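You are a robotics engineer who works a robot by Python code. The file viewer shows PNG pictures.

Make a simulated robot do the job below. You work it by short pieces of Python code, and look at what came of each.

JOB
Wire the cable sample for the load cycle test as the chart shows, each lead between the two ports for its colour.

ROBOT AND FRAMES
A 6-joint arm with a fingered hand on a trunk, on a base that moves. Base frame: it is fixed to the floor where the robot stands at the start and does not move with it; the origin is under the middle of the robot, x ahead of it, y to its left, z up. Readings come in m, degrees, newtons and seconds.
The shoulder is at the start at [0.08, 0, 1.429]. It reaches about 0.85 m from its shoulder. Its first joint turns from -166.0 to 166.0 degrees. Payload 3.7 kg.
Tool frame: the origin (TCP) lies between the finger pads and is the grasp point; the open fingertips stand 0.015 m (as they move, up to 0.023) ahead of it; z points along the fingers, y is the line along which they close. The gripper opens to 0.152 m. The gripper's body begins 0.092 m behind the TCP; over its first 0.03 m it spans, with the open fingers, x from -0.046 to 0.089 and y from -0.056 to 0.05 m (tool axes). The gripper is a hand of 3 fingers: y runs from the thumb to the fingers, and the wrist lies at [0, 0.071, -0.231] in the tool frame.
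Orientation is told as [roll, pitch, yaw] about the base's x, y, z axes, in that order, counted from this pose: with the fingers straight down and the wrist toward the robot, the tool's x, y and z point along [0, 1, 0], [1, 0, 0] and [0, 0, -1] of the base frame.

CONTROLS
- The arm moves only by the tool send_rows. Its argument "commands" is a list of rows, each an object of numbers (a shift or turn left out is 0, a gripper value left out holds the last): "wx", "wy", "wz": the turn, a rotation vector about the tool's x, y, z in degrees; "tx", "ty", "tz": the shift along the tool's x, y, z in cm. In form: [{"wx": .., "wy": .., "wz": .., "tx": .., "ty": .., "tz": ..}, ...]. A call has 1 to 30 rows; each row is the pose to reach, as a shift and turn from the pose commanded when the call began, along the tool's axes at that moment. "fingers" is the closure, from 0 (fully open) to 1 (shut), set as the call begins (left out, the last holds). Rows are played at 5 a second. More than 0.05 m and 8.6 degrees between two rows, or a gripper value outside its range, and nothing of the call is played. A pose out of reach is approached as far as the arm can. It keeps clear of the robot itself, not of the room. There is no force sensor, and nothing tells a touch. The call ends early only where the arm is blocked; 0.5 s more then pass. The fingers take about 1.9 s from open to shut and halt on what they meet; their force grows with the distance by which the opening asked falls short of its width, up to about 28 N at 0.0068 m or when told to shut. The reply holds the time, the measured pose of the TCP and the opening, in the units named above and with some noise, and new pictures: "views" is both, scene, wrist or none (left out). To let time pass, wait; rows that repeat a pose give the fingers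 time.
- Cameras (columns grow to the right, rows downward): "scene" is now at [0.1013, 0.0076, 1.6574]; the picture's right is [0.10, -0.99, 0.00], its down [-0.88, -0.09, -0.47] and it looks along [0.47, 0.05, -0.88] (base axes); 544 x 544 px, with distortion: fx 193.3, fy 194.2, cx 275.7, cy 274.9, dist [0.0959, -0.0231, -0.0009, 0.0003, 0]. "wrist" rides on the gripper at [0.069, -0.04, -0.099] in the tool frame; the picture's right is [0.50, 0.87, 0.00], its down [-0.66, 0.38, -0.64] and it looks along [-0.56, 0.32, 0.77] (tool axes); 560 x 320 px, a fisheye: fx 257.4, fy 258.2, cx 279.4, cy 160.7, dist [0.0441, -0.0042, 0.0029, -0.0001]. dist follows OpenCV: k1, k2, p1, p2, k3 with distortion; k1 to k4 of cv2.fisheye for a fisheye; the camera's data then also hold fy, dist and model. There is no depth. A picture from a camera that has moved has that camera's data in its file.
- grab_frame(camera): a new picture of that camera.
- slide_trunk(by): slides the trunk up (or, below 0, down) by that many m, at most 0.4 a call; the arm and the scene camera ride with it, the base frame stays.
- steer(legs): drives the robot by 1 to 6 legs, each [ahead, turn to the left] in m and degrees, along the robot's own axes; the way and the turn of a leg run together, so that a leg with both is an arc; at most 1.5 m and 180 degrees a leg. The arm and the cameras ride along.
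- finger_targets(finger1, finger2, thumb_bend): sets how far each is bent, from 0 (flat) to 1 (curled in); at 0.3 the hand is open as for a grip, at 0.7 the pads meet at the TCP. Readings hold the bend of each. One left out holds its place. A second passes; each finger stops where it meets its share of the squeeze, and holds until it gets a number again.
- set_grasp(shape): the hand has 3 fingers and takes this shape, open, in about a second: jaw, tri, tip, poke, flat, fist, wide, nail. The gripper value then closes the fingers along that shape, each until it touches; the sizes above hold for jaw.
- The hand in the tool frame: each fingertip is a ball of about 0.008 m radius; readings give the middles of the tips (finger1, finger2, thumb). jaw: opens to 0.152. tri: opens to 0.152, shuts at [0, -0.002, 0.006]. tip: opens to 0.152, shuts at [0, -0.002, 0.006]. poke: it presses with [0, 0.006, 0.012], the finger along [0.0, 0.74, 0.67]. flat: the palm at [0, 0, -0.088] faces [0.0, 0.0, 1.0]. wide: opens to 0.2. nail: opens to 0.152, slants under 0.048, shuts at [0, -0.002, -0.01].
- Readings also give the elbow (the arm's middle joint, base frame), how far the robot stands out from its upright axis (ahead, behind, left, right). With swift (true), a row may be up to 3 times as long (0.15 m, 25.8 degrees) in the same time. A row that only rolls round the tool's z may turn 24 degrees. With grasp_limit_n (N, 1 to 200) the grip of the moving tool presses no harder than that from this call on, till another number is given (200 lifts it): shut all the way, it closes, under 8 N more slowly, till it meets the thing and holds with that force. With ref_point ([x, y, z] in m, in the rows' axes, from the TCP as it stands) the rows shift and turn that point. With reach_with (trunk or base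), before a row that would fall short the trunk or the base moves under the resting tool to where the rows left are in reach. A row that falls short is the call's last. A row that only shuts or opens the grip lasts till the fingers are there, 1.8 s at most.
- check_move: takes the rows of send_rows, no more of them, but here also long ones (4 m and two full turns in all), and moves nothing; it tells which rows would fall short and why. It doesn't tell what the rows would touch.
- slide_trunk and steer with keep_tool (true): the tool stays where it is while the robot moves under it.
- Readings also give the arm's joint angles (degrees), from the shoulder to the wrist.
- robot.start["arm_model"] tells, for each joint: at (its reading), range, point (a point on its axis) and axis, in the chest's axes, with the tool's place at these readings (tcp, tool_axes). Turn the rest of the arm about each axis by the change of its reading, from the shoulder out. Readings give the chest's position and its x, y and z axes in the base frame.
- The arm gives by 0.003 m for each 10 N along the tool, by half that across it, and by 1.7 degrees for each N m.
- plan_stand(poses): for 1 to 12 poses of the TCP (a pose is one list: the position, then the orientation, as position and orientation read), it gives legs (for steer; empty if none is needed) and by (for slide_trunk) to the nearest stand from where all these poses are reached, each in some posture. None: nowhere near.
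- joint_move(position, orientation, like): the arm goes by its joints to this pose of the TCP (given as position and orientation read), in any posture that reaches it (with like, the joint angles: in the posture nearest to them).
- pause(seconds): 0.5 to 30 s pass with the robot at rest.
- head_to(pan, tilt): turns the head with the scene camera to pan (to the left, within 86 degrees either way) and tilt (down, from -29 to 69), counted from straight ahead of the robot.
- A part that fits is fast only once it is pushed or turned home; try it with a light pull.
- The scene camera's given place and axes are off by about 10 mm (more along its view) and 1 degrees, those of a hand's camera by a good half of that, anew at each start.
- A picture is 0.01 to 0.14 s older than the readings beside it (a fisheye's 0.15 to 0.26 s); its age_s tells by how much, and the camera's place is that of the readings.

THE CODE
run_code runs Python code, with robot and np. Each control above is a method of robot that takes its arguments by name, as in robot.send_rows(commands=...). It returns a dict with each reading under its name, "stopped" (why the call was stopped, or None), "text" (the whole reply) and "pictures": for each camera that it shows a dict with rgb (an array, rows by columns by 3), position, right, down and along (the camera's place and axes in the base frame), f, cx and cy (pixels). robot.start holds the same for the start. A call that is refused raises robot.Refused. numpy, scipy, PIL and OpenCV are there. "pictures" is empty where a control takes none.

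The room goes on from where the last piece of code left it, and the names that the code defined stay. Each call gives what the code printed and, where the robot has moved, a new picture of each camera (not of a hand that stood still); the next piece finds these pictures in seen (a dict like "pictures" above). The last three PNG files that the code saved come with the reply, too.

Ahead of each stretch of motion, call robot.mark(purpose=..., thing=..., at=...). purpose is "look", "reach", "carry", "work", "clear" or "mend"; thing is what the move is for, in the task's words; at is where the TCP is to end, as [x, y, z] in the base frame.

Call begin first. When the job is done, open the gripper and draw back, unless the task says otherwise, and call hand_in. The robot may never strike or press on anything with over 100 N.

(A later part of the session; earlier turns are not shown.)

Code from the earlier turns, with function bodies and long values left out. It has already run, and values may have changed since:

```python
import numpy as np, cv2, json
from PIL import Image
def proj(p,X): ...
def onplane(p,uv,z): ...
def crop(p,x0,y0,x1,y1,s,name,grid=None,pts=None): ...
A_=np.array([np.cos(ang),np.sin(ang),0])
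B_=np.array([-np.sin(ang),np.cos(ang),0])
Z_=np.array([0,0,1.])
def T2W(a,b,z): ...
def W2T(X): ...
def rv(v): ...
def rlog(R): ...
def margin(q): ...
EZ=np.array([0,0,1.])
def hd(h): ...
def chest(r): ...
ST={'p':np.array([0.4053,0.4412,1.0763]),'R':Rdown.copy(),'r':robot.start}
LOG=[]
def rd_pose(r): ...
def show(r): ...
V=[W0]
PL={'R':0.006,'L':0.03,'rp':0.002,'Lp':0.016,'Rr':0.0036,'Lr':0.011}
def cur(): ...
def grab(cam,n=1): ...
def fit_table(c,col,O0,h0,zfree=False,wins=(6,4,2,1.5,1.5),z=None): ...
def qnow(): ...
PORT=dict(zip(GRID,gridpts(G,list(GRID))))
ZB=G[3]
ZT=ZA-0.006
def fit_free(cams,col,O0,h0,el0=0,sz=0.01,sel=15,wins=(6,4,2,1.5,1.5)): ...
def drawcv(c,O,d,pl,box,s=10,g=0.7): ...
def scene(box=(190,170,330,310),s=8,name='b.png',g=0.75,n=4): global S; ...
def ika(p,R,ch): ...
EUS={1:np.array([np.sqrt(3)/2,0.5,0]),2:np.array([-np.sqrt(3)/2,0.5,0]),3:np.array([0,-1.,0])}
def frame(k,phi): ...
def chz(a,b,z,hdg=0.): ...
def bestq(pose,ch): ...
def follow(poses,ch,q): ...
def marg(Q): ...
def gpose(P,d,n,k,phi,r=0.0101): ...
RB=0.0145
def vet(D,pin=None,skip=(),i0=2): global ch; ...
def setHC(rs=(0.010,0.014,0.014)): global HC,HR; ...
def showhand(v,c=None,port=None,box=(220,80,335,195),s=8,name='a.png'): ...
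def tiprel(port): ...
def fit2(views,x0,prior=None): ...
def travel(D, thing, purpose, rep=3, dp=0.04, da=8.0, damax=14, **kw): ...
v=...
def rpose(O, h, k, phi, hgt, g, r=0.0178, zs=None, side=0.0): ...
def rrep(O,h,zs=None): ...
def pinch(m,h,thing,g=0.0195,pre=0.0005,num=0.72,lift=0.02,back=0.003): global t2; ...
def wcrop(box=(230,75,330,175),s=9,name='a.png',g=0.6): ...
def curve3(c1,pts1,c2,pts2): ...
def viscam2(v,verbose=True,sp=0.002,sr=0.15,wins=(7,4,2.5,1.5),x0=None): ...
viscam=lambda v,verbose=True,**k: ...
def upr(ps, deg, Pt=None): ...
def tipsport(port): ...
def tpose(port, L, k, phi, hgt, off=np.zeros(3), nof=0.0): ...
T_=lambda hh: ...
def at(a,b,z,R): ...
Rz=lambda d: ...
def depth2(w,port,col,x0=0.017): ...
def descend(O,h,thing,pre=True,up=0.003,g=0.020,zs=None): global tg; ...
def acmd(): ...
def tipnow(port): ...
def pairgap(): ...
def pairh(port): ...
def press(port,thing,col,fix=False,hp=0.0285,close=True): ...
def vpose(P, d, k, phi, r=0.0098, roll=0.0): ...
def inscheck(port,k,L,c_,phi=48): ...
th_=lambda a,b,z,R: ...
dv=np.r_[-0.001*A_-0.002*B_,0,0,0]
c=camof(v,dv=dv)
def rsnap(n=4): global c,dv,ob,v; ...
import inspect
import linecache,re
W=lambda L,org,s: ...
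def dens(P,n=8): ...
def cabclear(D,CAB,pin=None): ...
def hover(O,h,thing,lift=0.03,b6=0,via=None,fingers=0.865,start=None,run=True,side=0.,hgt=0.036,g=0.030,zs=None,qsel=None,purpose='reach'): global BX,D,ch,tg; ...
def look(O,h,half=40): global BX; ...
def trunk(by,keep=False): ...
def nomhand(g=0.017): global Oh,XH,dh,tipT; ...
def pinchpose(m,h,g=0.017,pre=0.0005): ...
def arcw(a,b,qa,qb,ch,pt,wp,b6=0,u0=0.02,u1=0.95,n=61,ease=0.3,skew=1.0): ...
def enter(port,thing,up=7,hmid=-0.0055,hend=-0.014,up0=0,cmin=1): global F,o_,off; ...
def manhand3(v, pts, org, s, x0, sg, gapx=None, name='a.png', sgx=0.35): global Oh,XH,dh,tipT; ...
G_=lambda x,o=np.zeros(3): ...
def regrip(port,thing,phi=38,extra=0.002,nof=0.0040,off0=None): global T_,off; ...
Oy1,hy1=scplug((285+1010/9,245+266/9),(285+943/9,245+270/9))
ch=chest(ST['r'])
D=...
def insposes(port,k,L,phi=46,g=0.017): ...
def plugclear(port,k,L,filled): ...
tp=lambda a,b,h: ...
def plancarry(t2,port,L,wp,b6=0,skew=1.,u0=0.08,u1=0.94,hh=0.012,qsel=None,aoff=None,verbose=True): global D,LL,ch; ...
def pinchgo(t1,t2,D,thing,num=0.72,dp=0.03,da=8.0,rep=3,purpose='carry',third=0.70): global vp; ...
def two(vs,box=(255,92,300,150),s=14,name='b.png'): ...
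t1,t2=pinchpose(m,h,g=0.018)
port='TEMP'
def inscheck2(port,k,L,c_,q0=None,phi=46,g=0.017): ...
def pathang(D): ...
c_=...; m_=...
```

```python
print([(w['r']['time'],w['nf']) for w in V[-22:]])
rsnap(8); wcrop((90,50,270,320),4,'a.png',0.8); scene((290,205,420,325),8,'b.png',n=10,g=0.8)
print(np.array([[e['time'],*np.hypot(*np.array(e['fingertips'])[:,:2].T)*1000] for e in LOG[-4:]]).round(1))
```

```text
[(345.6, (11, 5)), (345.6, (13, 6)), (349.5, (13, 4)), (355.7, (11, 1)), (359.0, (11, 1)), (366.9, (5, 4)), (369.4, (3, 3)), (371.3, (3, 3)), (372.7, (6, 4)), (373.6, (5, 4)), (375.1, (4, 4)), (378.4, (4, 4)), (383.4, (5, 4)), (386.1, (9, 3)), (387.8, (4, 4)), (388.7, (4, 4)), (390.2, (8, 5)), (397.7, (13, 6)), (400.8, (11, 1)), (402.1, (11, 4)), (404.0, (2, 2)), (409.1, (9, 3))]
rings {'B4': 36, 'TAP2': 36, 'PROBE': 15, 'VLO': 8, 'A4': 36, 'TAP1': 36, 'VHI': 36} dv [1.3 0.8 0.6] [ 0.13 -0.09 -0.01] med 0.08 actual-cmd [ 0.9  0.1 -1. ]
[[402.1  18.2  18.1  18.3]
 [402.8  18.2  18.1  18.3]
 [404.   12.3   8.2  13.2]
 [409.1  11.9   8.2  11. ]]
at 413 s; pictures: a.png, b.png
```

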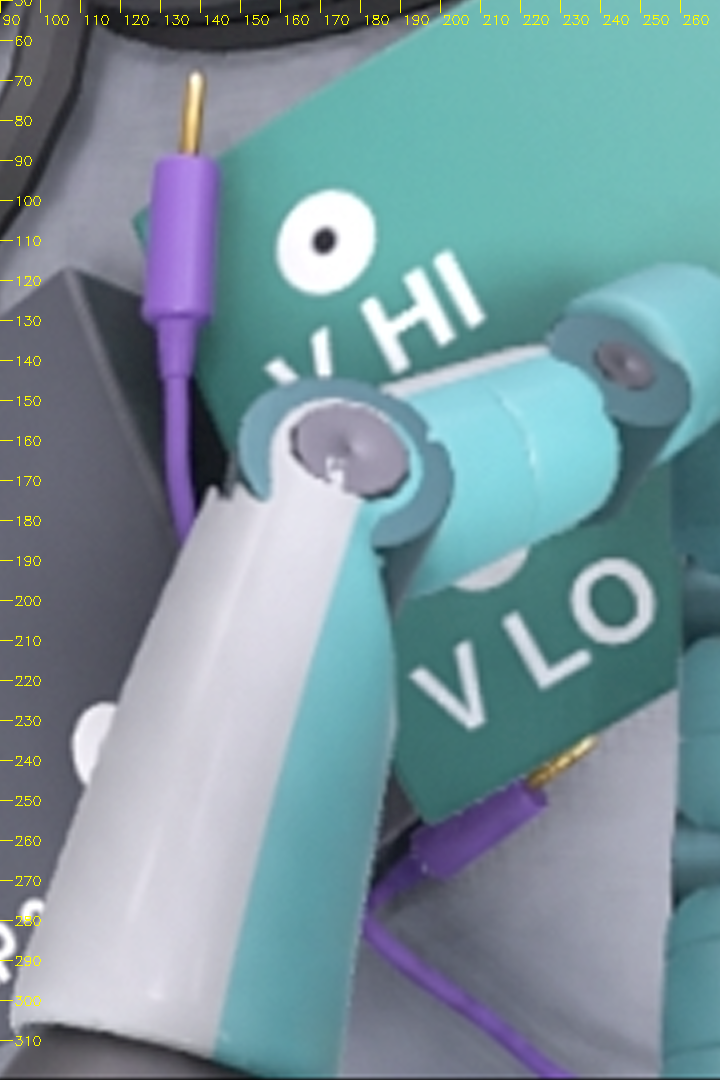

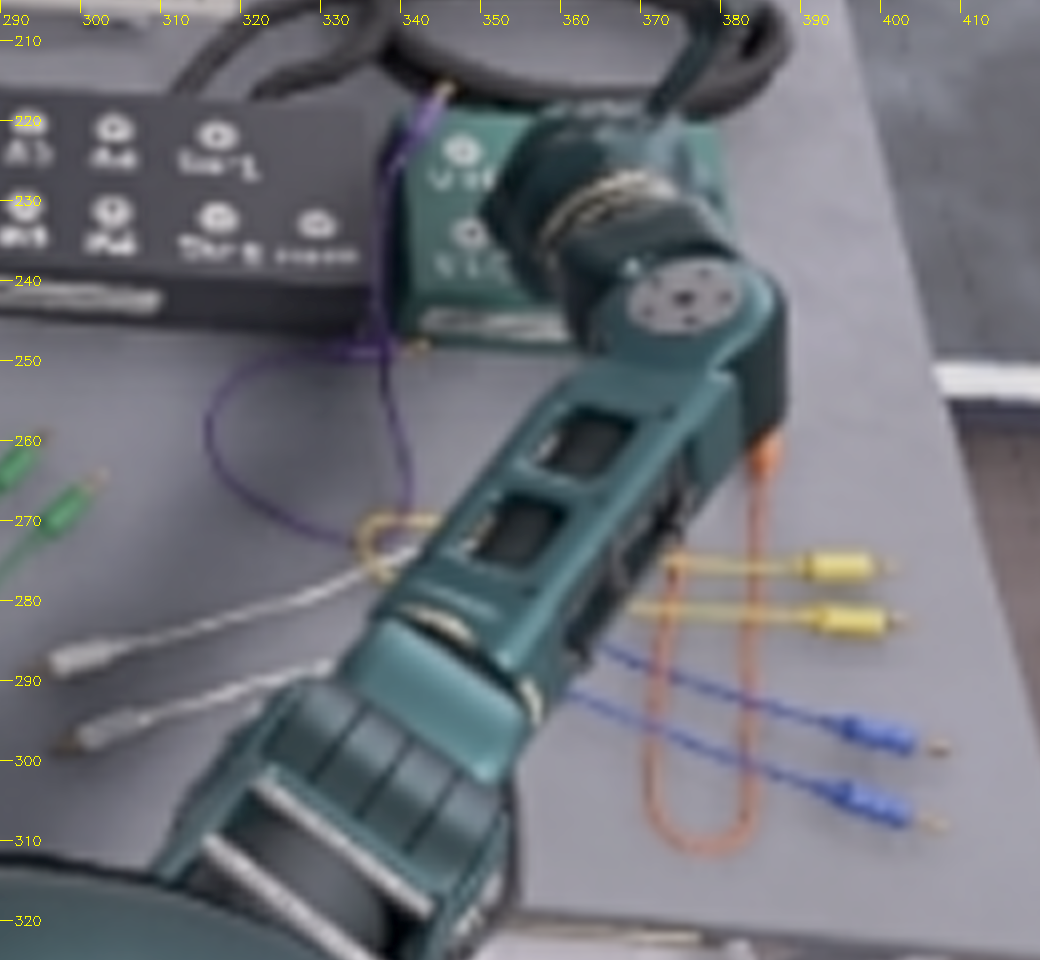

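```python
sel=[w for w in V if 'r' in w and 210<w['r']['time']<236]
print([w['r']['time'] for w in sel])
seen_t=[];ims=[]
for w in sel:
    if w['r']['time'] in seen_t: continue
    seen_t.append(w['r']['time']); im=(255*(crop(w,235,55,355,185,3,None,20)/255.)**0.7).astype(np.uint8); cv2.putText(im,str(w['r']['time']),(5,380),0,0.7,(255,255,0),2); ims.append(im)
while len(ims)%4: ims.append(ims[-1]*0)
Image.fromarray(np.vstack([np.hstack(ims[i:i+4]) for i in range(0,len(ims),4)])).save('a.png')
O0=onplane(c,np.array([[137.,89.]]),ZB+0.0062)[0]
Op2,dp2,inf=fit_free([c],'purple',O0,-30,0,sz=0.004); Image.fromarray(drawcv(c,Op2,dp2,PL,np.array([100,60,180,160]),9)).save('b.png')
print('corners',W2T(onplane(c,np.array([[123.,105.],[106.5,117],[196.5,256]]),ZB)).round(4))
```

```text
[212.4, 212.4, 213.7, 217.7, 217.7, 223.6, 224.8, 226.9, 227.8, 228.7]
fit [0.7825 0.1531 0.886 ] h,el [-30.3   6.1] sd [0.9 0.5 1.3 1.5 2. ] 34 0.16
corners [[0.7884 0.1726 0.873 ]
 [0.7884 0.1901 0.873 ]
 [0.6617 0.171  0.873 ]]
at 413 s; pictures: a.png, b.png
```

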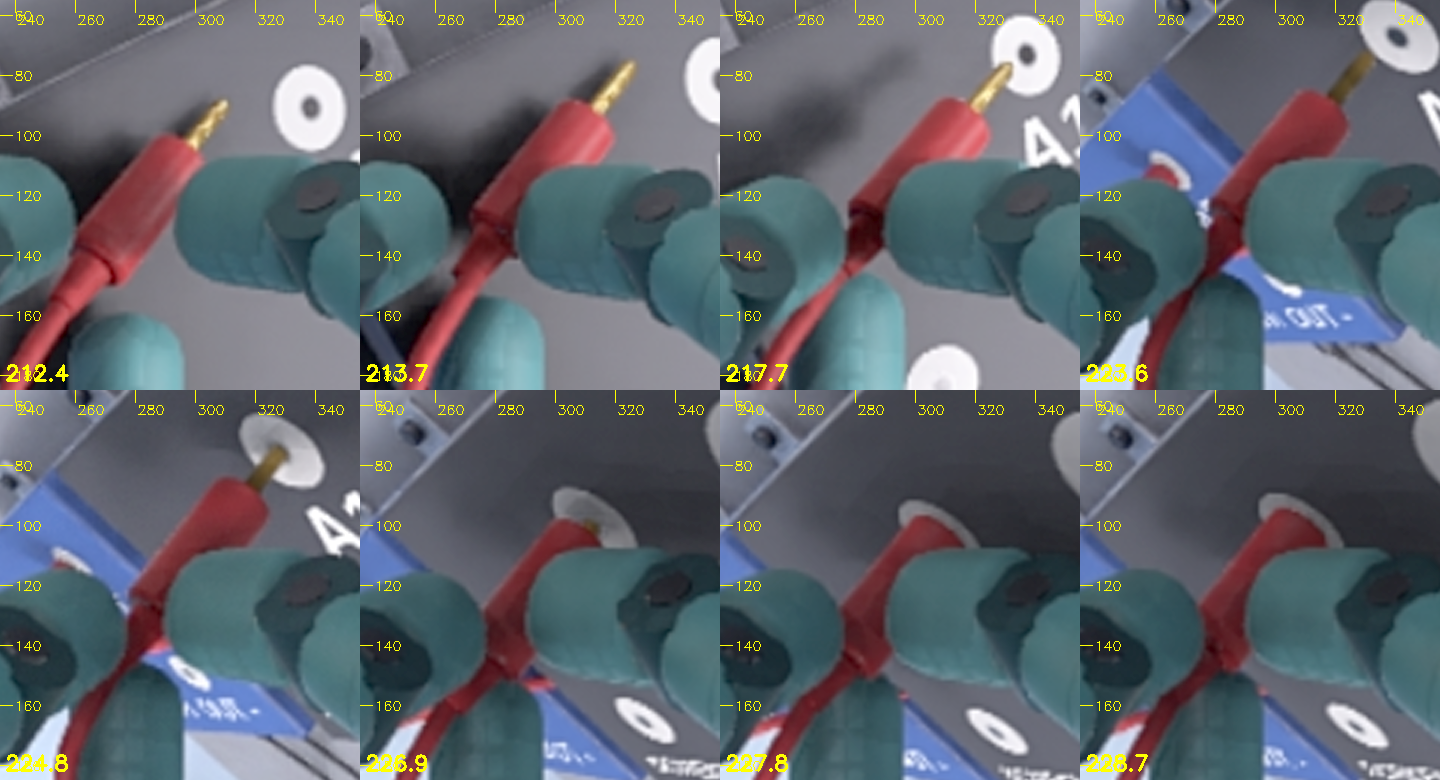

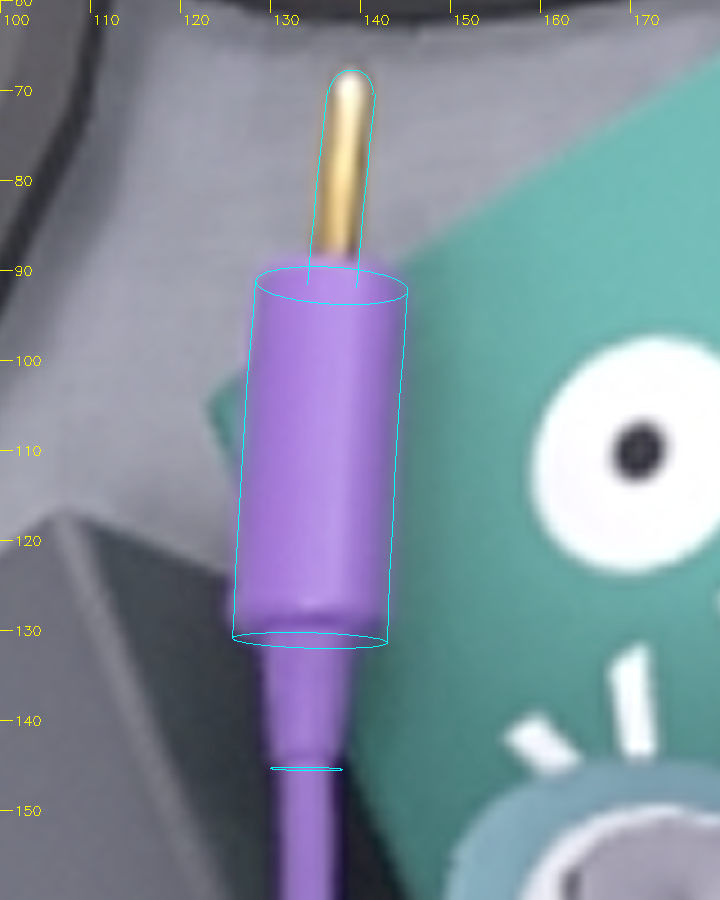

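```python
def cgrip(O,d,k,phi,g=0.041,nof=0.0035,roll=0.):
    # pose with the closed pair's pads on the cable g behind the shoulder
    d=d/np.linalg.norm(d); n=Z_-d*d[2]; n/=np.linalg.norm(n); n=rv(np.radians(roll)*d)@n; R=np.array([np.cross(n,d),n,d]).T@frame(k,phi).T
    return O-g*d+nof*n-R@(-0.00505*EUS[k]+0.007*EZ),R
Os=T2W(0.686,0.11,ZB+0.0062)
for k in (1,3):
  for z in (1.27,1.325,1.38):
    c_=chz(0.011,0.419,z); out=[]
    for ps in (rpose(Op2,-30,k,46,0.034,0.03,zs=ZB),rpose(Op2,-30,k,46,0.012,0.018,zs=ZB),rpose(Os,-10,k,46,0.012,0.018,zs=ZB),cgrip(Os,hd(-10),k,38)):
        q,m=bestq(ps,c_); out.append(None if q is None else (round(m),q.round().astype(int).tolist()))
    print(k,z,out)
    for port in ('TEMP','PROBE'):
        print('   ',port,[(L,[(round(margin(q)),int(q[5]),int(q[6])) for q in ika(*tpose(port,L,k,38,0.045,nof=0.0035),c_) if margin(q)>3]) for L in range(105,256,15)])
```

```text
1 1.27 [(35, [25, 58, 0, 37, 33, -74, 49]), None, (20, [38, 52, 0, 45, 39, -95, 23]), (18, [41, 40, 0, 64, 44, -97, 21])]
    TEMP [(105, []), (120, []), (135, [(44, -70, -71)]), (150, [(55, -59, -90)]), (165, [(61, -48, -111), (6, 48, 68)]), (180, [(35, -41, -137)]), (195, [(4, -39, -167), (6, 39, 12)]), (210, [(13, -41, 158), (13, 41, -21)]), (225, []), (240, []), (255, [])]
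    PROBE [(105, []), (120, [(20, -95, -49)]), (135, [(28, -86, -71)]), (150, [(40, -75, -87)]), (165, [(51, -63, -103)]), (180, [(50, -54, -122)]), (195, [(26, -50, -145)]), (210, [(4, 50, 9)]), (225, [(5, -55, 166)]), (240, [(31, -60, 141)]), (255, [])]
1 1.325 [None, None, (23, [38, 56, 0, 25, 40, -83, 12]), (27, [41, 40, 0, 52, 43, -88, 13])]
    TEMP [(105, []), (120, []), (135, [(25, -63, -56)]), (150, [(49, -52, -79)]), (165, [(56, -39, -102), (15, 39, 77)]), (180, [(37, -30, -134)]), (195, [(14, 28, 3)]), (210, []), (225, []), (240, []), (255, [])]
    PROBE [(105, []), (120, []), (135, [(33, -81, -60)]), (150, [(45, -69, -77)]), (165, [(59, -56, -94)]), (180, [(55, -45, -116), (10, 45, 63)]), (195, [(26, -39, -146)]), (210, [(13, 41, 2)]), (225, [(16, -48, 155), (7, 48, -24)]), (240, []), (255, [])]
1 1.38 [None, None, None, (28, [41, 45, 0, 30, 45, -76, 1])]
    TEMP [(105, []), (120, []), (135, []), (150, [(28, -44, -59), (10, 44, 120)]), (165, [(40, -29, -85), (25, 29, 94)]), (180, [(38, -16, -127)]), (195, []), (210, []), (225, []), (240, []), (255, [])]
    PROBE [(105, []), (120, []), (135, [(23, -74, -43)]), (150, [(51, -63, -65)]), (165, [(63, -48, -83), (6, 48, 96)]), (180, [(64, -35, -108), (17, 35, 71)]), (195, [(25, -28, -146)]), (210, [(24, 31, -8)]), (225, [(29, -39, 135), (15, 39, -44)]), (240, []), (255, [])]
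3 1.27 [(33, [17, 39, 0, 60, -42, -20, -139]), (47, [17, 42, 0, 49, -60, -15, -119]), (46, [36, 29, 0, 74, 55, -32, 126]), (65, [38, 22, 0, 79, 76, -29, 107])]
    TEMP [(105, []), (120, []), (135, []), (150, []), (165, []), (180, []), (195, []), (210, []), (225, []), (240, []), (255, [])]
    PROBE [(105, [(20, -91, 65)]), (120, [(10, -104, 49)]), (135, [(5, -110, 32)]), (150, []), (165, []), (180, []), (195, [(6, -108, -38)]), (210, [(14, -101, -55)]), (225, []), (240, []), (255, [])]
3 1.325 [(44, [17, 40, 0, 46, -81, -13, -98]), (21, [17, 49, 0, 23, -133, -18, -45]), (59, [36, 29, 0, 61, 75, -27, 104]), (63, [38, 22, 0, 65, 98, -29, 82])]
    TEMP [(105, []), (120, []), (135, []), (150, []), (165, []), (180, []), (195, []), (210, []), (225, []), (240, []), (255, [])]
    PROBE [(105, []), (120, [(22, -92, 48)]), (135, [(15, -100, 31)]), (150, [(12, -103, 14)]), (165, [(11, -104, -3)]), (180, [(13, -102, -21)]), (195, [(17, -97, -38)]), (210, [(19, -85, -54)]), (225, []), (240, []), (255, [])]
3 1.38 [None, None, (40, [36, 33, 0, 42, 106, -27, 69]), (42, [38, 26, 0, 46, 122, -34, 54])]
    TEMP [(105, []), (120, []), (135, []), (150, []), (165, []), (180, []), (195, []), (210, []), (225, []), (240, []), (255, [])]
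    PROBE [(105, []), (120, []), (135, [(27, -84, 31)]), (150, [(24, -90, 14)]), (165, [(23, -91, -3)]), (180, [(26, -89, -20)]), (195, [(13, -77, -38)]), (210, []), (225, []), (240, []), (255, [])]
at 413 s; pictures: none, as the robot has not moved
```

```python
PK=dict(P2=(Op2,-30,ZB),blk=(tp(0.61,0.78,88),88,ZT),G1=(tp(0.58,0.365,-40),-40,ZT),W1=(tp(0.428,0.378,105),105,ZT),W2=(tp(0.39,0.366,105),105,ZT),O1=(tp(0.645,0.004,-8),-8,ZT),O2=(tp(0.641,-0.039,-8),-8,ZT),Y1=(Oy1,-82,ZT),Bl1=(tp(0.435,-0.087,-98),-98,ZT),Bl2=(tp(0.39,-0.085,-98),-98,ZT))
for b_ in (0.419,0.30,0.24,0.18):
  for z in (1.26,1.325):
    c_=chz(0.02,b_,z); s=''
    for nm,(O_,h_,zs) in PK.items():
        ms=[min(bestq(rpose(O_,h_,k,46,hg,g_,zs=zs),c_)[1] for hg,g_ in ((0.012,0.018),(0.034,0.028))) for k in (1,2)]
        s+=f"{nm}:{'/'.join(str(round(x)) if x>0 else '-' for x in ms)} "
    print(b_,z,s)
    print('      stage',[(bs,[round(max(0,bestq(cgrip(T2W(0.686,bs,ZB+0.006),hd(hs),1,38),c_)[1])) for hs in (-20,0,15)]) for bs in (0.03,0.11,0.25,0.36,0.46)])
    print('      ins',' '.join(port+':'+','.join(str(L) for L in range(120,271,15) if any(margin(q)>12 and q[5]<-15 for q in ika(*tpose(port,L,1,38,0.045,nof=0.0035),c_))) for port in ('TEMP','VHI','TAP1','B4','A2','B1')))
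```

```text
0.419 1.26 P2:27/- blk:-/44 G1:26/- W1:-/0 W2:-/- O1:-/43 O2:-/45 Y1:43/- Bl1:38/- Bl2:34/- 
      stage [(0.03, [24, 0, 0]), (0.11, [21, 12, 0]), (0.25, [23, 10, 2]), (0.36, [27, 14, 5]), (0.46, [32, 21, 11])]
      ins TEMP:135,150,165,180 VHI:150,165,180,195 TAP1:135,150,165,180,195 B4:135,150,165,180,195,210,255 A2:150,165,180,195,210,255 B1:150,165,180,195,210,225,270
0.419 1.325 P2:-/- blk:-/55 G1:37/- W1:-/- W2:-/- O1:-/41 O2:-/- Y1:48/- Bl1:51/- Bl2:47/6 
      stage [(0.03, [36, 0, 0]), (0.11, [31, 23, 0]), (0.25, [33, 19, 12]), (0.36, [39, 24, 14]), (0.46, [44, 31, 20])]
      ins TEMP:135,150,165,180 VHI:150,165,180 TAP1:150,165,180,195,225 B4:135,150,165,180,195,210,240,255 A2:150,165,180,195,210,240 B1:150,165,180,195,210,225,255,270
0.3 1.26 P2:33/- blk:-/40 G1:29/- W1:-/13 W2:-/9 O1:7/30 O2:8/34 Y1:36/- Bl1:31/- Bl2:28/- 
      stage [(0.03, [21, 10, 8]), (0.11, [22, 9, 2]), (0.25, [28, 15, 5]), (0.36, [33, 22, 12]), (0.46, [38, 29, 20])]
      ins TEMP:120,135,150,165,180,195,240 VHI:135,150,165,180,195 TAP1:150,165,180,195,210 B4:150,165,180,195,210,225,270 A2:165,180,195,210,225 B1:150,165,180,195,210,225,270
0.3 1.325 P2:41/- blk:-/- G1:42/- W1:-/7 W2:-/4 O1:17/41 O2:20/46 Y1:48/8 Bl1:44/- Bl2:40/- 
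      stage [(0.03, [30, 20, 0]), (0.11, [32, 19, 12]), (0.25, [39, 25, 14]), (0.36, [46, 33, 22]), (0.46, [51, 41, 30])]
      ins TEMP:135,150,165,180,195,225 VHI:150,165,180,195,225 TAP1:150,165,180,195,210,240 B4:135,150,165,180,195,210,255 A2:165,180,195,210,225,255 B1:165,180,195,210,225,270
0.24 1.26 P2:34/- blk:-/- G1:30/- W1:-/17 W2:-/14 O1:6/24 O2:6/28 Y1:33/- Bl1:28/- Bl2:24/- 
      stage [(0.03, [21, 9, 3]), (0.11, [24, 11, 3]), (0.25, [30, 19, 9]), (0.36, [36, 26, 17]), (0.46, [42, 34, 25])]
      ins TEMP:120,135,150,165,180,195,240 VHI:150,165,180,195,210,240 TAP1:150,165,180,195,210,255 B4:150,165,180,195,210,225,270 A2:180,195,210,225 B1:165,180,195,210,225,240
0.24 1.325 P2:45/- blk:-/- G1:44/- W1:-/16 W2:-/13 O1:16/36 O2:16/40 Y1:46/- Bl1:42/- Bl2:34/- 
      stage [(0.03, [32, 18, 13]), (0.11, [35, 20, 12]), (0.25, [43, 29, 18]), (0.36, [49, 38, 27]), (0.46, [55, 46, 36])]
      ins TEMP:135,150,165,180,195,240 VHI:150,165,180,195,210 TAP1:165,180,195,210 B4:150,165,180,195,210,225,255,270 A2:180,195,210,225,255 B1:180,195,210,225,240,270
0.18 1.26 P2:36/- blk:-/- G1:32/- W1:-/20 W2:-/18 O1:7/19 O2:6/23 Y1:32/- Bl1:26/- Bl2:19/- 
      stage [(0.03, [23, 10, 2]), (0.11, [27, 14, 4]), (0.25, [33, 23, 13]), (0.36, [39, 31, 22]), (0.46, [47, 39, 31])]
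      ins TEMP:135,150,165,180,195,210,255 VHI:150,165,180,195,210 TAP1:165,180,195,210,225,255 B4:150,165,180,195,210,225,270 A2:180,195,210,225,240 B1:180,195,210,225,240
0.18 1.325 P2:47/- blk:-/- G1:45/- W1:-/25 W2:-/24 O1:17/30 O2:15/34 Y1:45/- Bl1:38/- Bl2:30/- 
      stage [(0.03, [34, 20, 11]), (0.11, [38, 23, 13]), (0.25, [46, 34, 22]), (0.36, [52, 42, 32]), (0.46, [59, 51, 42])]
      ins TEMP:135,150,165,180,195,210,240 VHI:150,165,180,195,210,240 TAP1:165,180,195,210,225 B4:165,180,195,210,225,270 A2:195,210,225 B1:180,195,210,225,240,270
at 413 s; pictures: none, as the robot has not moved
```

```python
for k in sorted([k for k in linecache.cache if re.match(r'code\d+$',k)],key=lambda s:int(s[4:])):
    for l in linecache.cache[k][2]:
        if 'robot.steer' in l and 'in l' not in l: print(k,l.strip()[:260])
print(robot.start['text'][:1500])
print(sorted({(tuple(e['stands out'])) for e in LOG[:12]}))
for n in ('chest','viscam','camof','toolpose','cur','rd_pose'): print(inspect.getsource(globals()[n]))
S=grab('scene',8); o=crop(S,130,270,470,460,3,None,20); Image.fromarray((255*(o/255.)**0.6).astype(np.uint8)).save('a.png')
Image.fromarray(robot.start['pictures']['scene']['rgb']).resize((1088,1088),Image.LANCZOS).save('b.png')
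```

```text
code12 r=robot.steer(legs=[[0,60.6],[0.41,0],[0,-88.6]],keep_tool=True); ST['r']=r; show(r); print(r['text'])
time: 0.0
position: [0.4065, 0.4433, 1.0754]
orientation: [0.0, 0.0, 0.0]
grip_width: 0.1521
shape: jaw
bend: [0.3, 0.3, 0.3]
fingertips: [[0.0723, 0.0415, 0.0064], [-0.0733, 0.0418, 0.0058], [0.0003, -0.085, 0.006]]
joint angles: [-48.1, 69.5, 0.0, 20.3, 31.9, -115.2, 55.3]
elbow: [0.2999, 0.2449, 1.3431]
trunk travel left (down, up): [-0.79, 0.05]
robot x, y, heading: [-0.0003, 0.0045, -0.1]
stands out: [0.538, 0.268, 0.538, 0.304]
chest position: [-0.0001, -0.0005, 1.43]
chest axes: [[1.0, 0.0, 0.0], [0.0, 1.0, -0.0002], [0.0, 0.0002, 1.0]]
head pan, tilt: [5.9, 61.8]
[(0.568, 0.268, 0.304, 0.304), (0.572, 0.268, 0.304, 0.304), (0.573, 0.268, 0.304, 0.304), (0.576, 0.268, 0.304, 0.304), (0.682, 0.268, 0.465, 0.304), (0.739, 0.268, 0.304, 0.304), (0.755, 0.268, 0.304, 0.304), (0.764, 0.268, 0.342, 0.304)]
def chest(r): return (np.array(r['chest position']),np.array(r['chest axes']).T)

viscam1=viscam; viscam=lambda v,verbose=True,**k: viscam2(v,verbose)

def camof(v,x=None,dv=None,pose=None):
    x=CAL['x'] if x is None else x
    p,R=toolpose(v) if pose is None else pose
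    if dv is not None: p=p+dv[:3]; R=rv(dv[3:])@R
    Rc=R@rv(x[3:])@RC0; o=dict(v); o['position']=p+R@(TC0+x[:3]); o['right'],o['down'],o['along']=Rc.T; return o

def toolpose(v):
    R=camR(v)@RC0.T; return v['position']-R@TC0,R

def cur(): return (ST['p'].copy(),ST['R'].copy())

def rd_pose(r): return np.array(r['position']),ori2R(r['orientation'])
at 413 s; pictures: a.png, b.png
```

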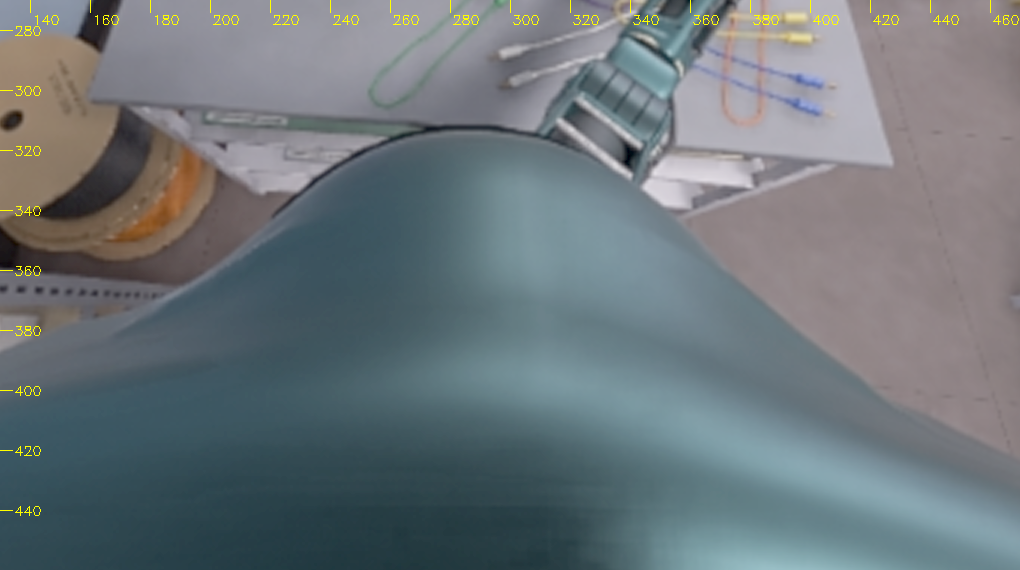

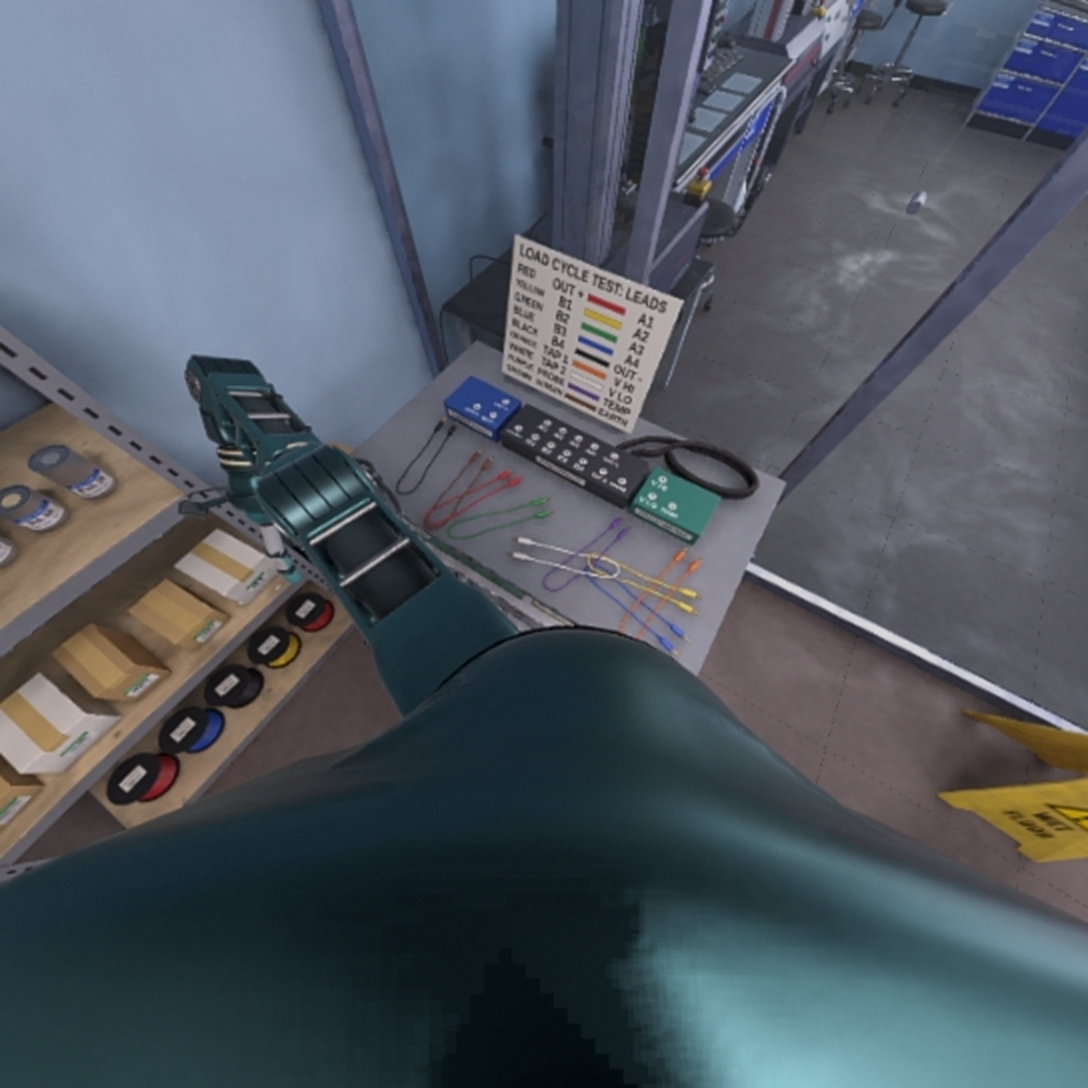

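```python
print(A_,B_)
vb=v; dvb=dv.copy()
robot.mark(purpose='mend',thing='purple lead first plug',at=cur()[0].tolist())
r=robot.steer(legs=[[0,-88],[0.13,0],[0,88]],keep_tool=True); ST['r']=r; LOG.append({k:x for k,x in r.items() if k!='pictures'}); show(r); print(r['text'])
print(W2T(np.array(r['chest position'])))
rsnap(6)
```

```text
[ 0.8829 -0.4695  0.    ] [0.4695 0.8829 0.    ]
t 440.8 stopped None tcp [0.6869 0.0937 0.918 ] err mm [ 0.8  1.9 -3.1] rot [ 0.2 -0.1  0.6] q [21.8, 22.5, 0.0, 81.5, 42.3, -41.9, 96.2] w 0.0 bend [0.71, 0.69, 0.7] chz 1.3251
time: 440.8
position: [0.6505, -0.2397, 0.918]
orientation: [41.8, 21.3, -169.3]
grip_width: 0.0
shape: fingers
bend: [0.71, 0.69, 0.7]
fingertips: [[0.0067, 0.0033, 0.0054], [-0.0081, 0.005, 0.0064], [0.0005, -0.0077, 0.0063]]
joint angles: [21.8, 22.5, 0.0, 81.5, 42.3, -41.9, 96.2]
elbow: [0.3294, 0.0881, 1.0234]
trunk travel left (down, up): [-0.686, 0.154]
robot x, y, heading: [0.1508, 0.2495, -27.5]
stands out: [0.693, 0.268, 0.304, 0.304]
chest position: [0.15, 0.25, 1.3251]
chest axes: [[0.8844, -0.4667, 0.0], [0.4667, 0.8844, 0.0], [0.0, 0.0, 1.0]]
head pan, tilt: [5.9, 61.8]
[0.0151 0.2912 1.3251]
rings {'B3': 12, 'B4': 36, 'TAP2': 36, 'PROBE': 10, 'VLO': 11, 'A3': 10, 'A4': 36, 'TAP1': 36, 'VHI': 36} dv [2.9 3.1 0.9] [ 0.02 -0.11  0.02] med 0.1 actual-cmd [ 3.1  5.6 -1.4]
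at 441 s; pictures: scene, wrist
```

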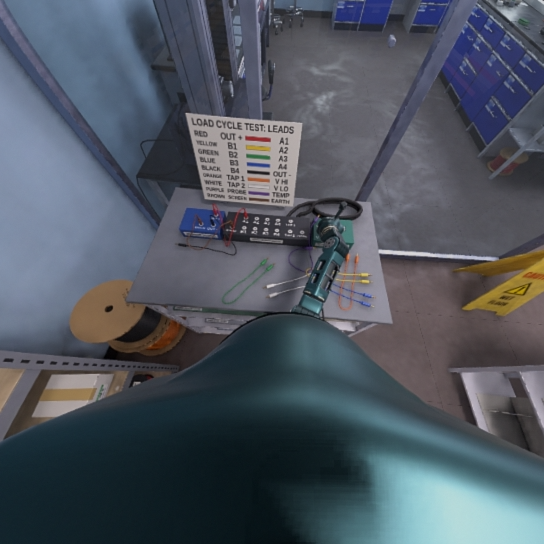

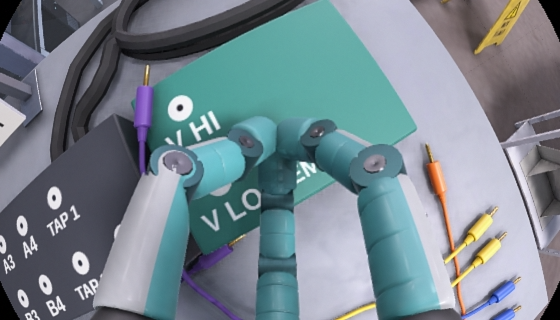

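```python
p_r,R_r=rd_pose(ST['r']); ST['R']=rv(T2W(*np.radians([0.15,-0.05,0.55])))@ST['R']; ST['p']=ST['p']+T2W(0.0023,0.0035,-0.001)
DV0=np.r_[T2W(0.002,0.002,0.0005),0,0,0]
K_=1; PHI=46; O,h=Op2.copy(),-30.3; setHC((0.018,0.018,0.018))
ok=hover(O,h,'purple lead first plug',lift=0.02,b6=0,hgt=0.036,g=0.026,zs=ZB,side=0.0,purpose='mend',run=False)
print(np.array([W2T(p) for p,R in D[::10]]).round(3),pathang(D))
m_,c_=vet(D)
if m_>5 and c_>10 and travel(D,'purple lead first plug','mend',fingers=0.865):
    rsnap(6); O2,d2,inf=fit_free([c],'purple',O,h,6,sz=0.004); O3,d3,inf=fit_free([c,viscam(V[-2],False)[0]],'purple',O,h,6,sz=0.004)
    u=proj(c,O-0.014*hd(h))[0].round().astype(int); Image.fromarray(drawcv(c,O3,d3,PL,np.array([u[0]-60,max(0,u[1]-55),u[0]+50,max(0,u[1]-55)+110]),8)).save('a.png')
```

```text
q end [ 12.  45.   0.  52.  28. -69.  61.] margin 44 min|q6| 42.0 max dq 0.9 {'table': (67, 8, 0), 'box': (14, 8, 0), 'chart': (44, 19, 59), 'plugs': (240, 19, 59)}
q end [ 12.  45.   0.  52.  28. -69.  61.] margin 44.2 min|q6| 42.0 {'table': (69, 8, 2), 'box': (16, 8, 2), 'chart': (44, 19, 59), 'plugs': (240, 19, 59)}
[[0.688 0.095 0.92 ]
 [0.696 0.103 0.928]
 [0.709 0.115 0.933]
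 [0.725 0.131 0.935]
 [0.741 0.146 0.933]
 [0.755 0.158 0.928]
 [0.762 0.165 0.92 ]] 59.826824150956625
q end [ 12.  45.   0.  52.  28. -69.  61.] margin 44.2 min|q6| 42.0 {'table': (69, 8, 2), 'box': (16, 8, 2), 'chart': (44, 19, 59), 'plugs': (240, 19, 59)}
t 443.3 stopped None tcp [0.7601 0.1643 0.9182] err mm [-1.9 -0.8 -1.3] rot [-0.1  0.1  0.2] q [12.3, 44.9, 0.0, 52.7, 27.7, -69.4, 61.2] w 0.0211 bend [0.65, 0.65, 0.64] chz 1.3251
rings {'TAP2': 36, 'VLO': 36, 'TEMP': 22, 'TAP1': 36, 'VHI': 25} dv [2.3 2.2 1.6] [-0.05 -0.    0.05] med 0.12 actual-cmd [1.1 0.8 0.4]
fit [0.7863 0.1596 0.8862] h,el [-27.6  -1.4] sd [0.7 2.1 3.1 0.9 2.3] 19 0.07
fit [0.7877 0.1554 0.879 ] h,el [-29.1   3.8] sd [0.1 0.2 0.2 0.8 1.2] 54 0.29
at 443 s; pictures: scene, wrist, a.png
```

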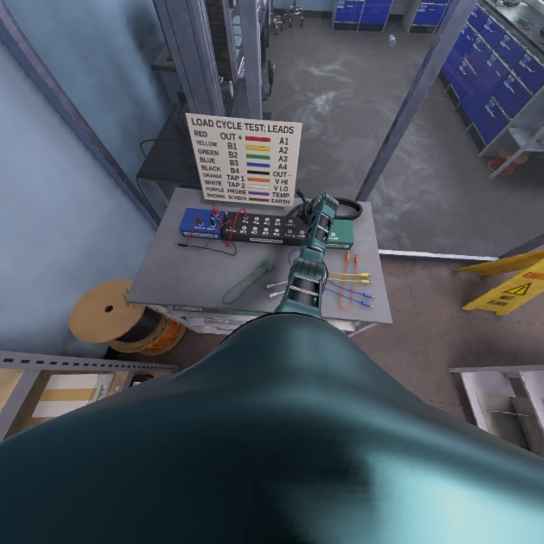

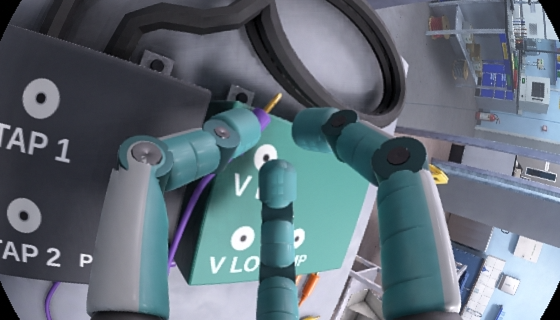

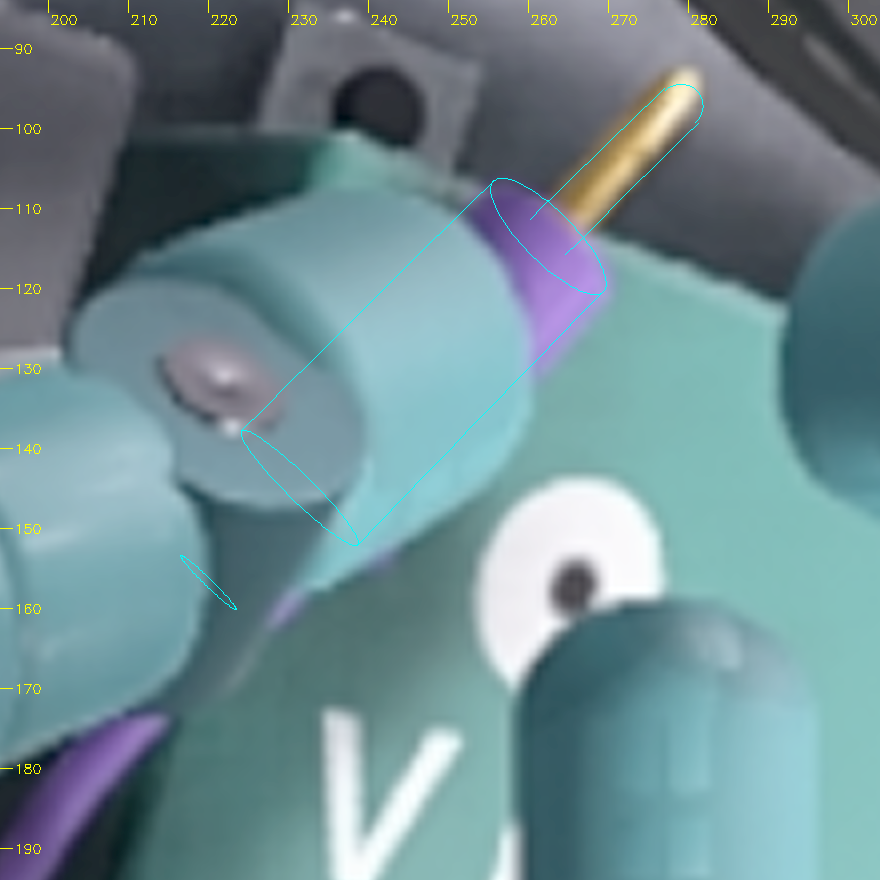

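```python
vA=V[-2]; cA=viscam(vA,False)[0]
o=crop(vA,110,55,190,155,9,None,10); Image.fromarray(o).save('b.png')
PB=dict(side=W([(478,200),(605,305),(545,370),(392,560)],(194,84),8),front=W([(492,186),(600,260),(608,285)],(194,84),8),pin=W([(570,190),(655,92),(590,222),(695,105)],(194,84),8),apex=W([(692,70)],(194,84),8))
Image.fromarray(drawcv(cA,O3,d3,PL,np.array([110,55,190,155]),9)).save('a.png')
```

```text
at 443 s; pictures: b.png, a.png
```

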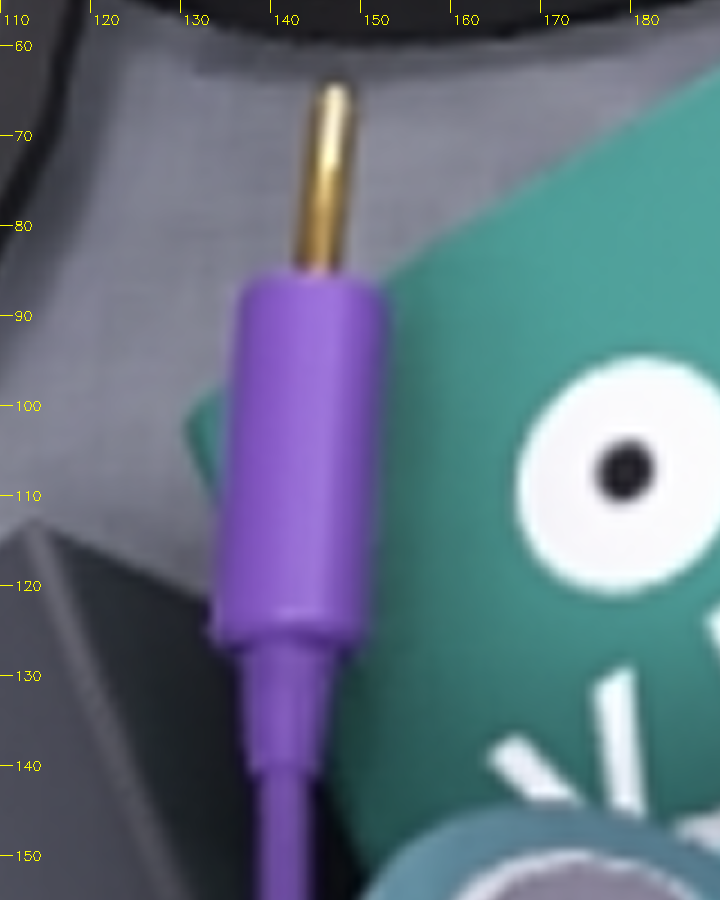

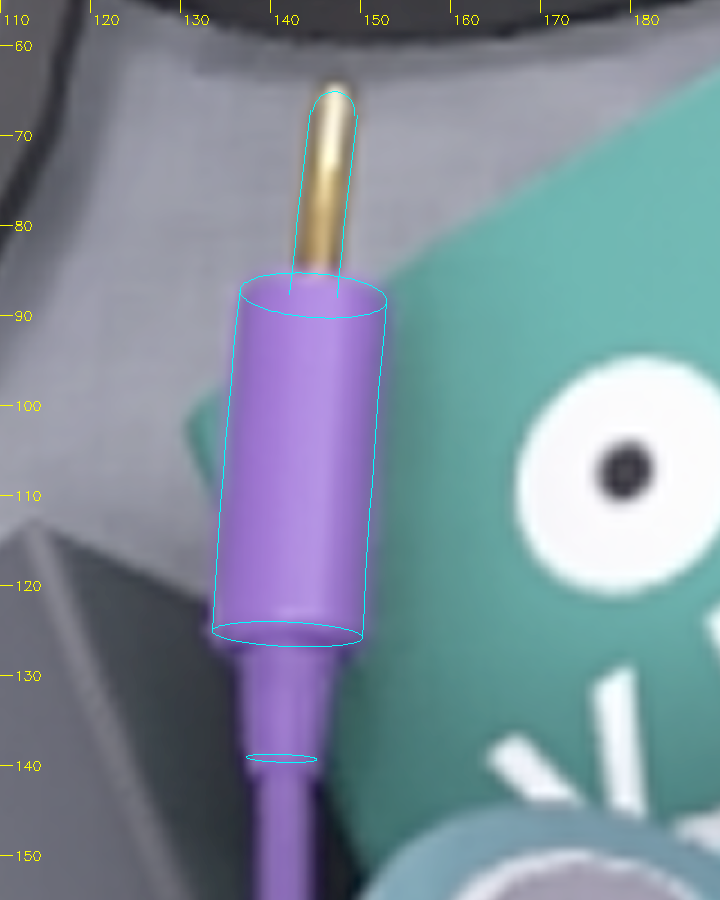

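```python
PA=dict(side=W([(238,300),(215,600),(388,320),(365,620)],(110,55),9),front=W([(270,276),(350,277)],(110,55),9),back=W([(230,645),(345,650)],(110,55),9),pin=W([(297,255),(310,130),(342,255),(353,130)],(110,55),9),apex=W([(335,83)],(110,55),9))
O4,d4=fit2([(c,PB),(cA,PA)],np.array([0.7877,0.1554,0.879,-0.029,0]))
O=O4.copy(); O[2]=ZB+0.006; h=float(np.degrees(np.arctan2(*W2T(d4)[[1,0]]))); print(W2T(O),h)
descend(O,h,'purple lead first plug',pre=False,g=0.019,up=0.003,zs=ZB)
O2,h2,inf=fit_table(c,'purple',O,h,zfree=False,wins=(3,2,1.5,1.5)); print(W2T(O2),h2,inf['n'],inf['rms'],inf['sd']); m=rrep(O2,h2); Image.fromarray(drawcv(c,O2,hd(h2),PL,np.array([235,80,335,180]),9)).save('b.png')
```

```text
[787.2 155.3 879.4 -26.6   0.6] sd [0.2 0.2 0.2 0.7 1.2] rms 0.81
[0.7872 0.1553 0.879 ] -26.604152659636835
q end [ 13.  49.   0.  39.  32. -64.  52.] margin 37.4 min|q6| 64.0 {'table': (56, 12, 76), 'box': (2, 12, 79), 'chart': (42, 19, 53), 'plugs': (234, 19, 77)}
t 445.3 stopped None tcp [0.7695 0.1609 0.8964] err mm [-1.6 -1.1 -1.9] rot [-0.2  0.1  0. ] q [13.3, 48.9, 0.0, 40.1, 31.4, -64.2, 52.2] w 0.0211 bend [0.65, 0.65, 0.64] chz 1.3251
tips [[15.0, 8.7, 6.0], [-16.2, 9.3, 6.7], [-0.5, -19.2, 5.5]] gap 32.6
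rings {'TAP2': 14, 'PROBE': 9, 'VLO': 36, 'TEMP': 27, 'TAP1': 28} dv [ 2.5 -0.4  1.2] [-0.02 -0.07  0.08] med 0.19 actual-cmd [ 0.7 -0.   0.5]
reading centres (g,side,height over plug base) [[0.1, -0.9, 33.5], [18.8, -17.1, 14.4], [20.1, 15.4, 14.8]] pair mid [19.5 -0.9 14.6]
[0.7881 0.1543 0.879 ] -24.89761422335742 20 0.25605188452905103 [0.0001 0.0002 0.0008 0.    ]
reading centres (g,side,height over plug base) [[1.2, -0.4, 33.5], [20.4, -16.0, 14.4], [20.8, 16.5, 14.8]] pair mid [20.6  0.3 14.6]
at 445 s; pictures: scene, wrist, a.png, b.png
```

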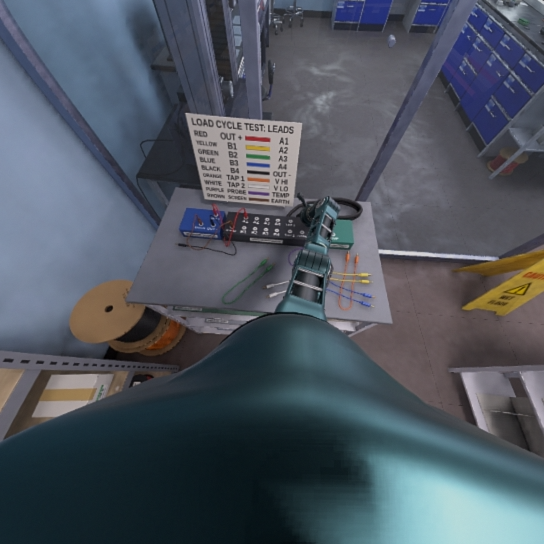

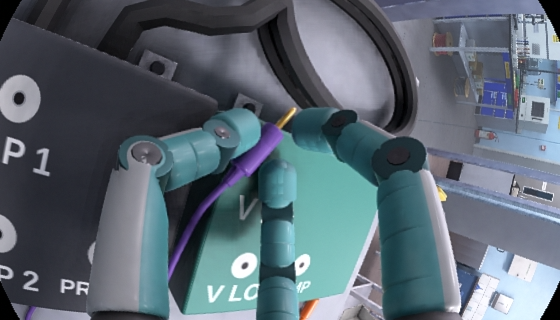

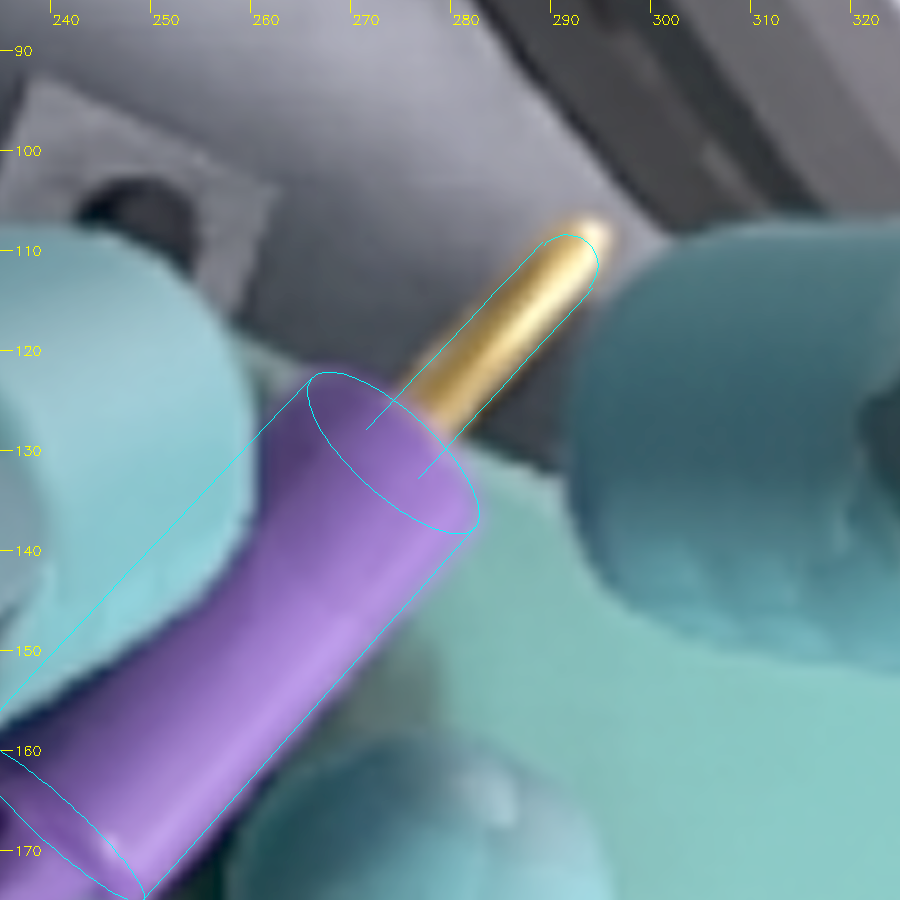

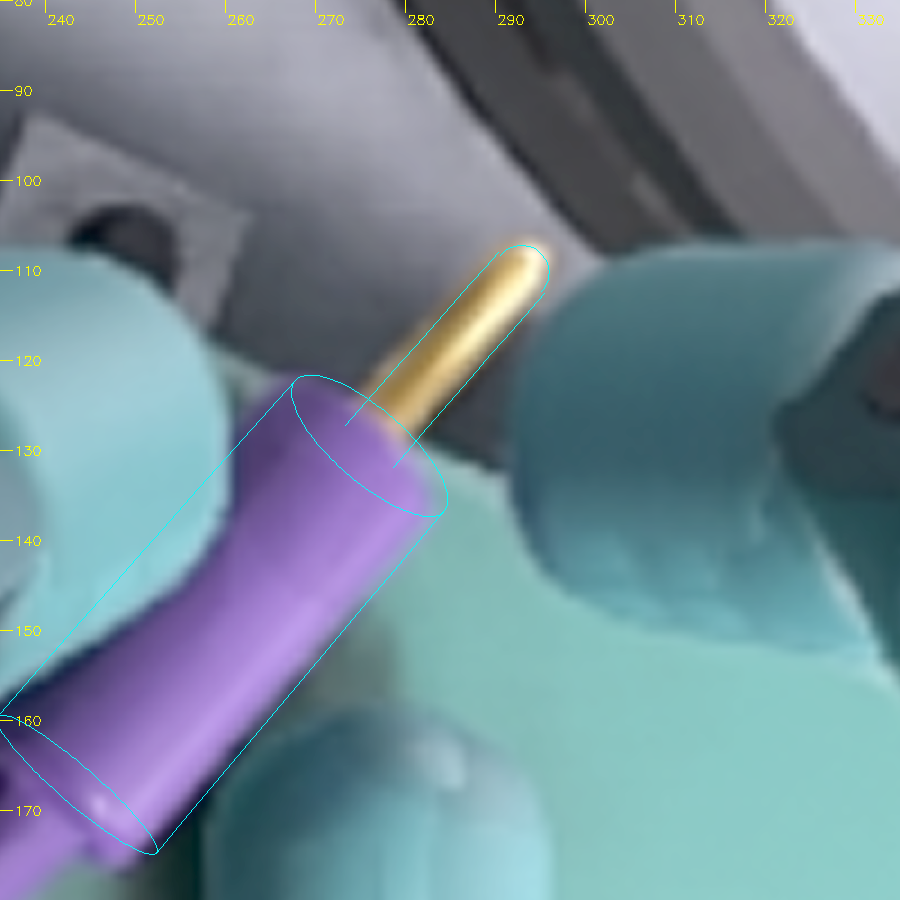

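```python
m=rrep(O,h); nomhand(0.0185); t1,t2=pinchpose(m,h,g=0.0185,pre=0.001); port='TEMP'; ch=chest(ST['r'])
for L in (225,230,235,240,245):
    print(L,inscheck2(port,1,L,ch))
for L in (230,235,240):
    m_,c_=plancarry(t2,port,L,[(0.762,0.158,0.915),(0.735,0.125,0.942),(0.708,0.093,0.940)],u0=0.1,verbose=(L==235)); print(L,pathang(D))
print(follow(D,ch,qnow())[::6].round())
```

```text
reading centres (g,side,height over plug base) [[0.1, -0.9, 33.5], [18.8, -17.1, 14.4], [20.1, 15.4, 14.8]] pair mid [19.5 -0.9 14.6]
225 [(18, [37, 45, 0, 37, 73, -45, 137], 147, 45), (6, [37, 45, 0, 37, -107, 45, -43], -32, 45)]
230 []
235 []
240 []
245 []
q end [ 38.  51.   0.  29.  75. -51. 132.] margin 27.4 min|q6| 51.0 {'table': (59, 12, 2), 'box': (6, 12, 2), 'chart': (42, 19, 2), 'plugs': (235, 19, 2)}
230 128.77874668131213
Traceback (most recent call last):
  File "code320", line 5, in <module>
    m_,c_=plancarry(t2,port,L,[(0.762,0.158,0.915),(0.735,0.125,0.942),(0.708,0.093,0.940)],u0=0.1,verbose=(L==235)); print(L,pathang(D))
          ~~~~~~~~~^^^^^^^^^^^^^^^^^^^^^^^^^^^^^^^^^^^^^^^^^^^^^^^^^^^^^^^^^^^^^^^^^^^^^^^^^^^^^^^^^^^^^^^^^^^^^^^^^
  File "code306", line 4, in plancarry
    Qg=follow(geo(t2,b,K_,0.03),ch,qa); qb=Qg[-1] if qsel is None else [q for q in ika(*b,ch) if qsel(q)][0]
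                                           ~~^^^^
TypeError: 'NoneType' object is not subscriptable
at 445 s; pictures: none, as the robot has not moved
```

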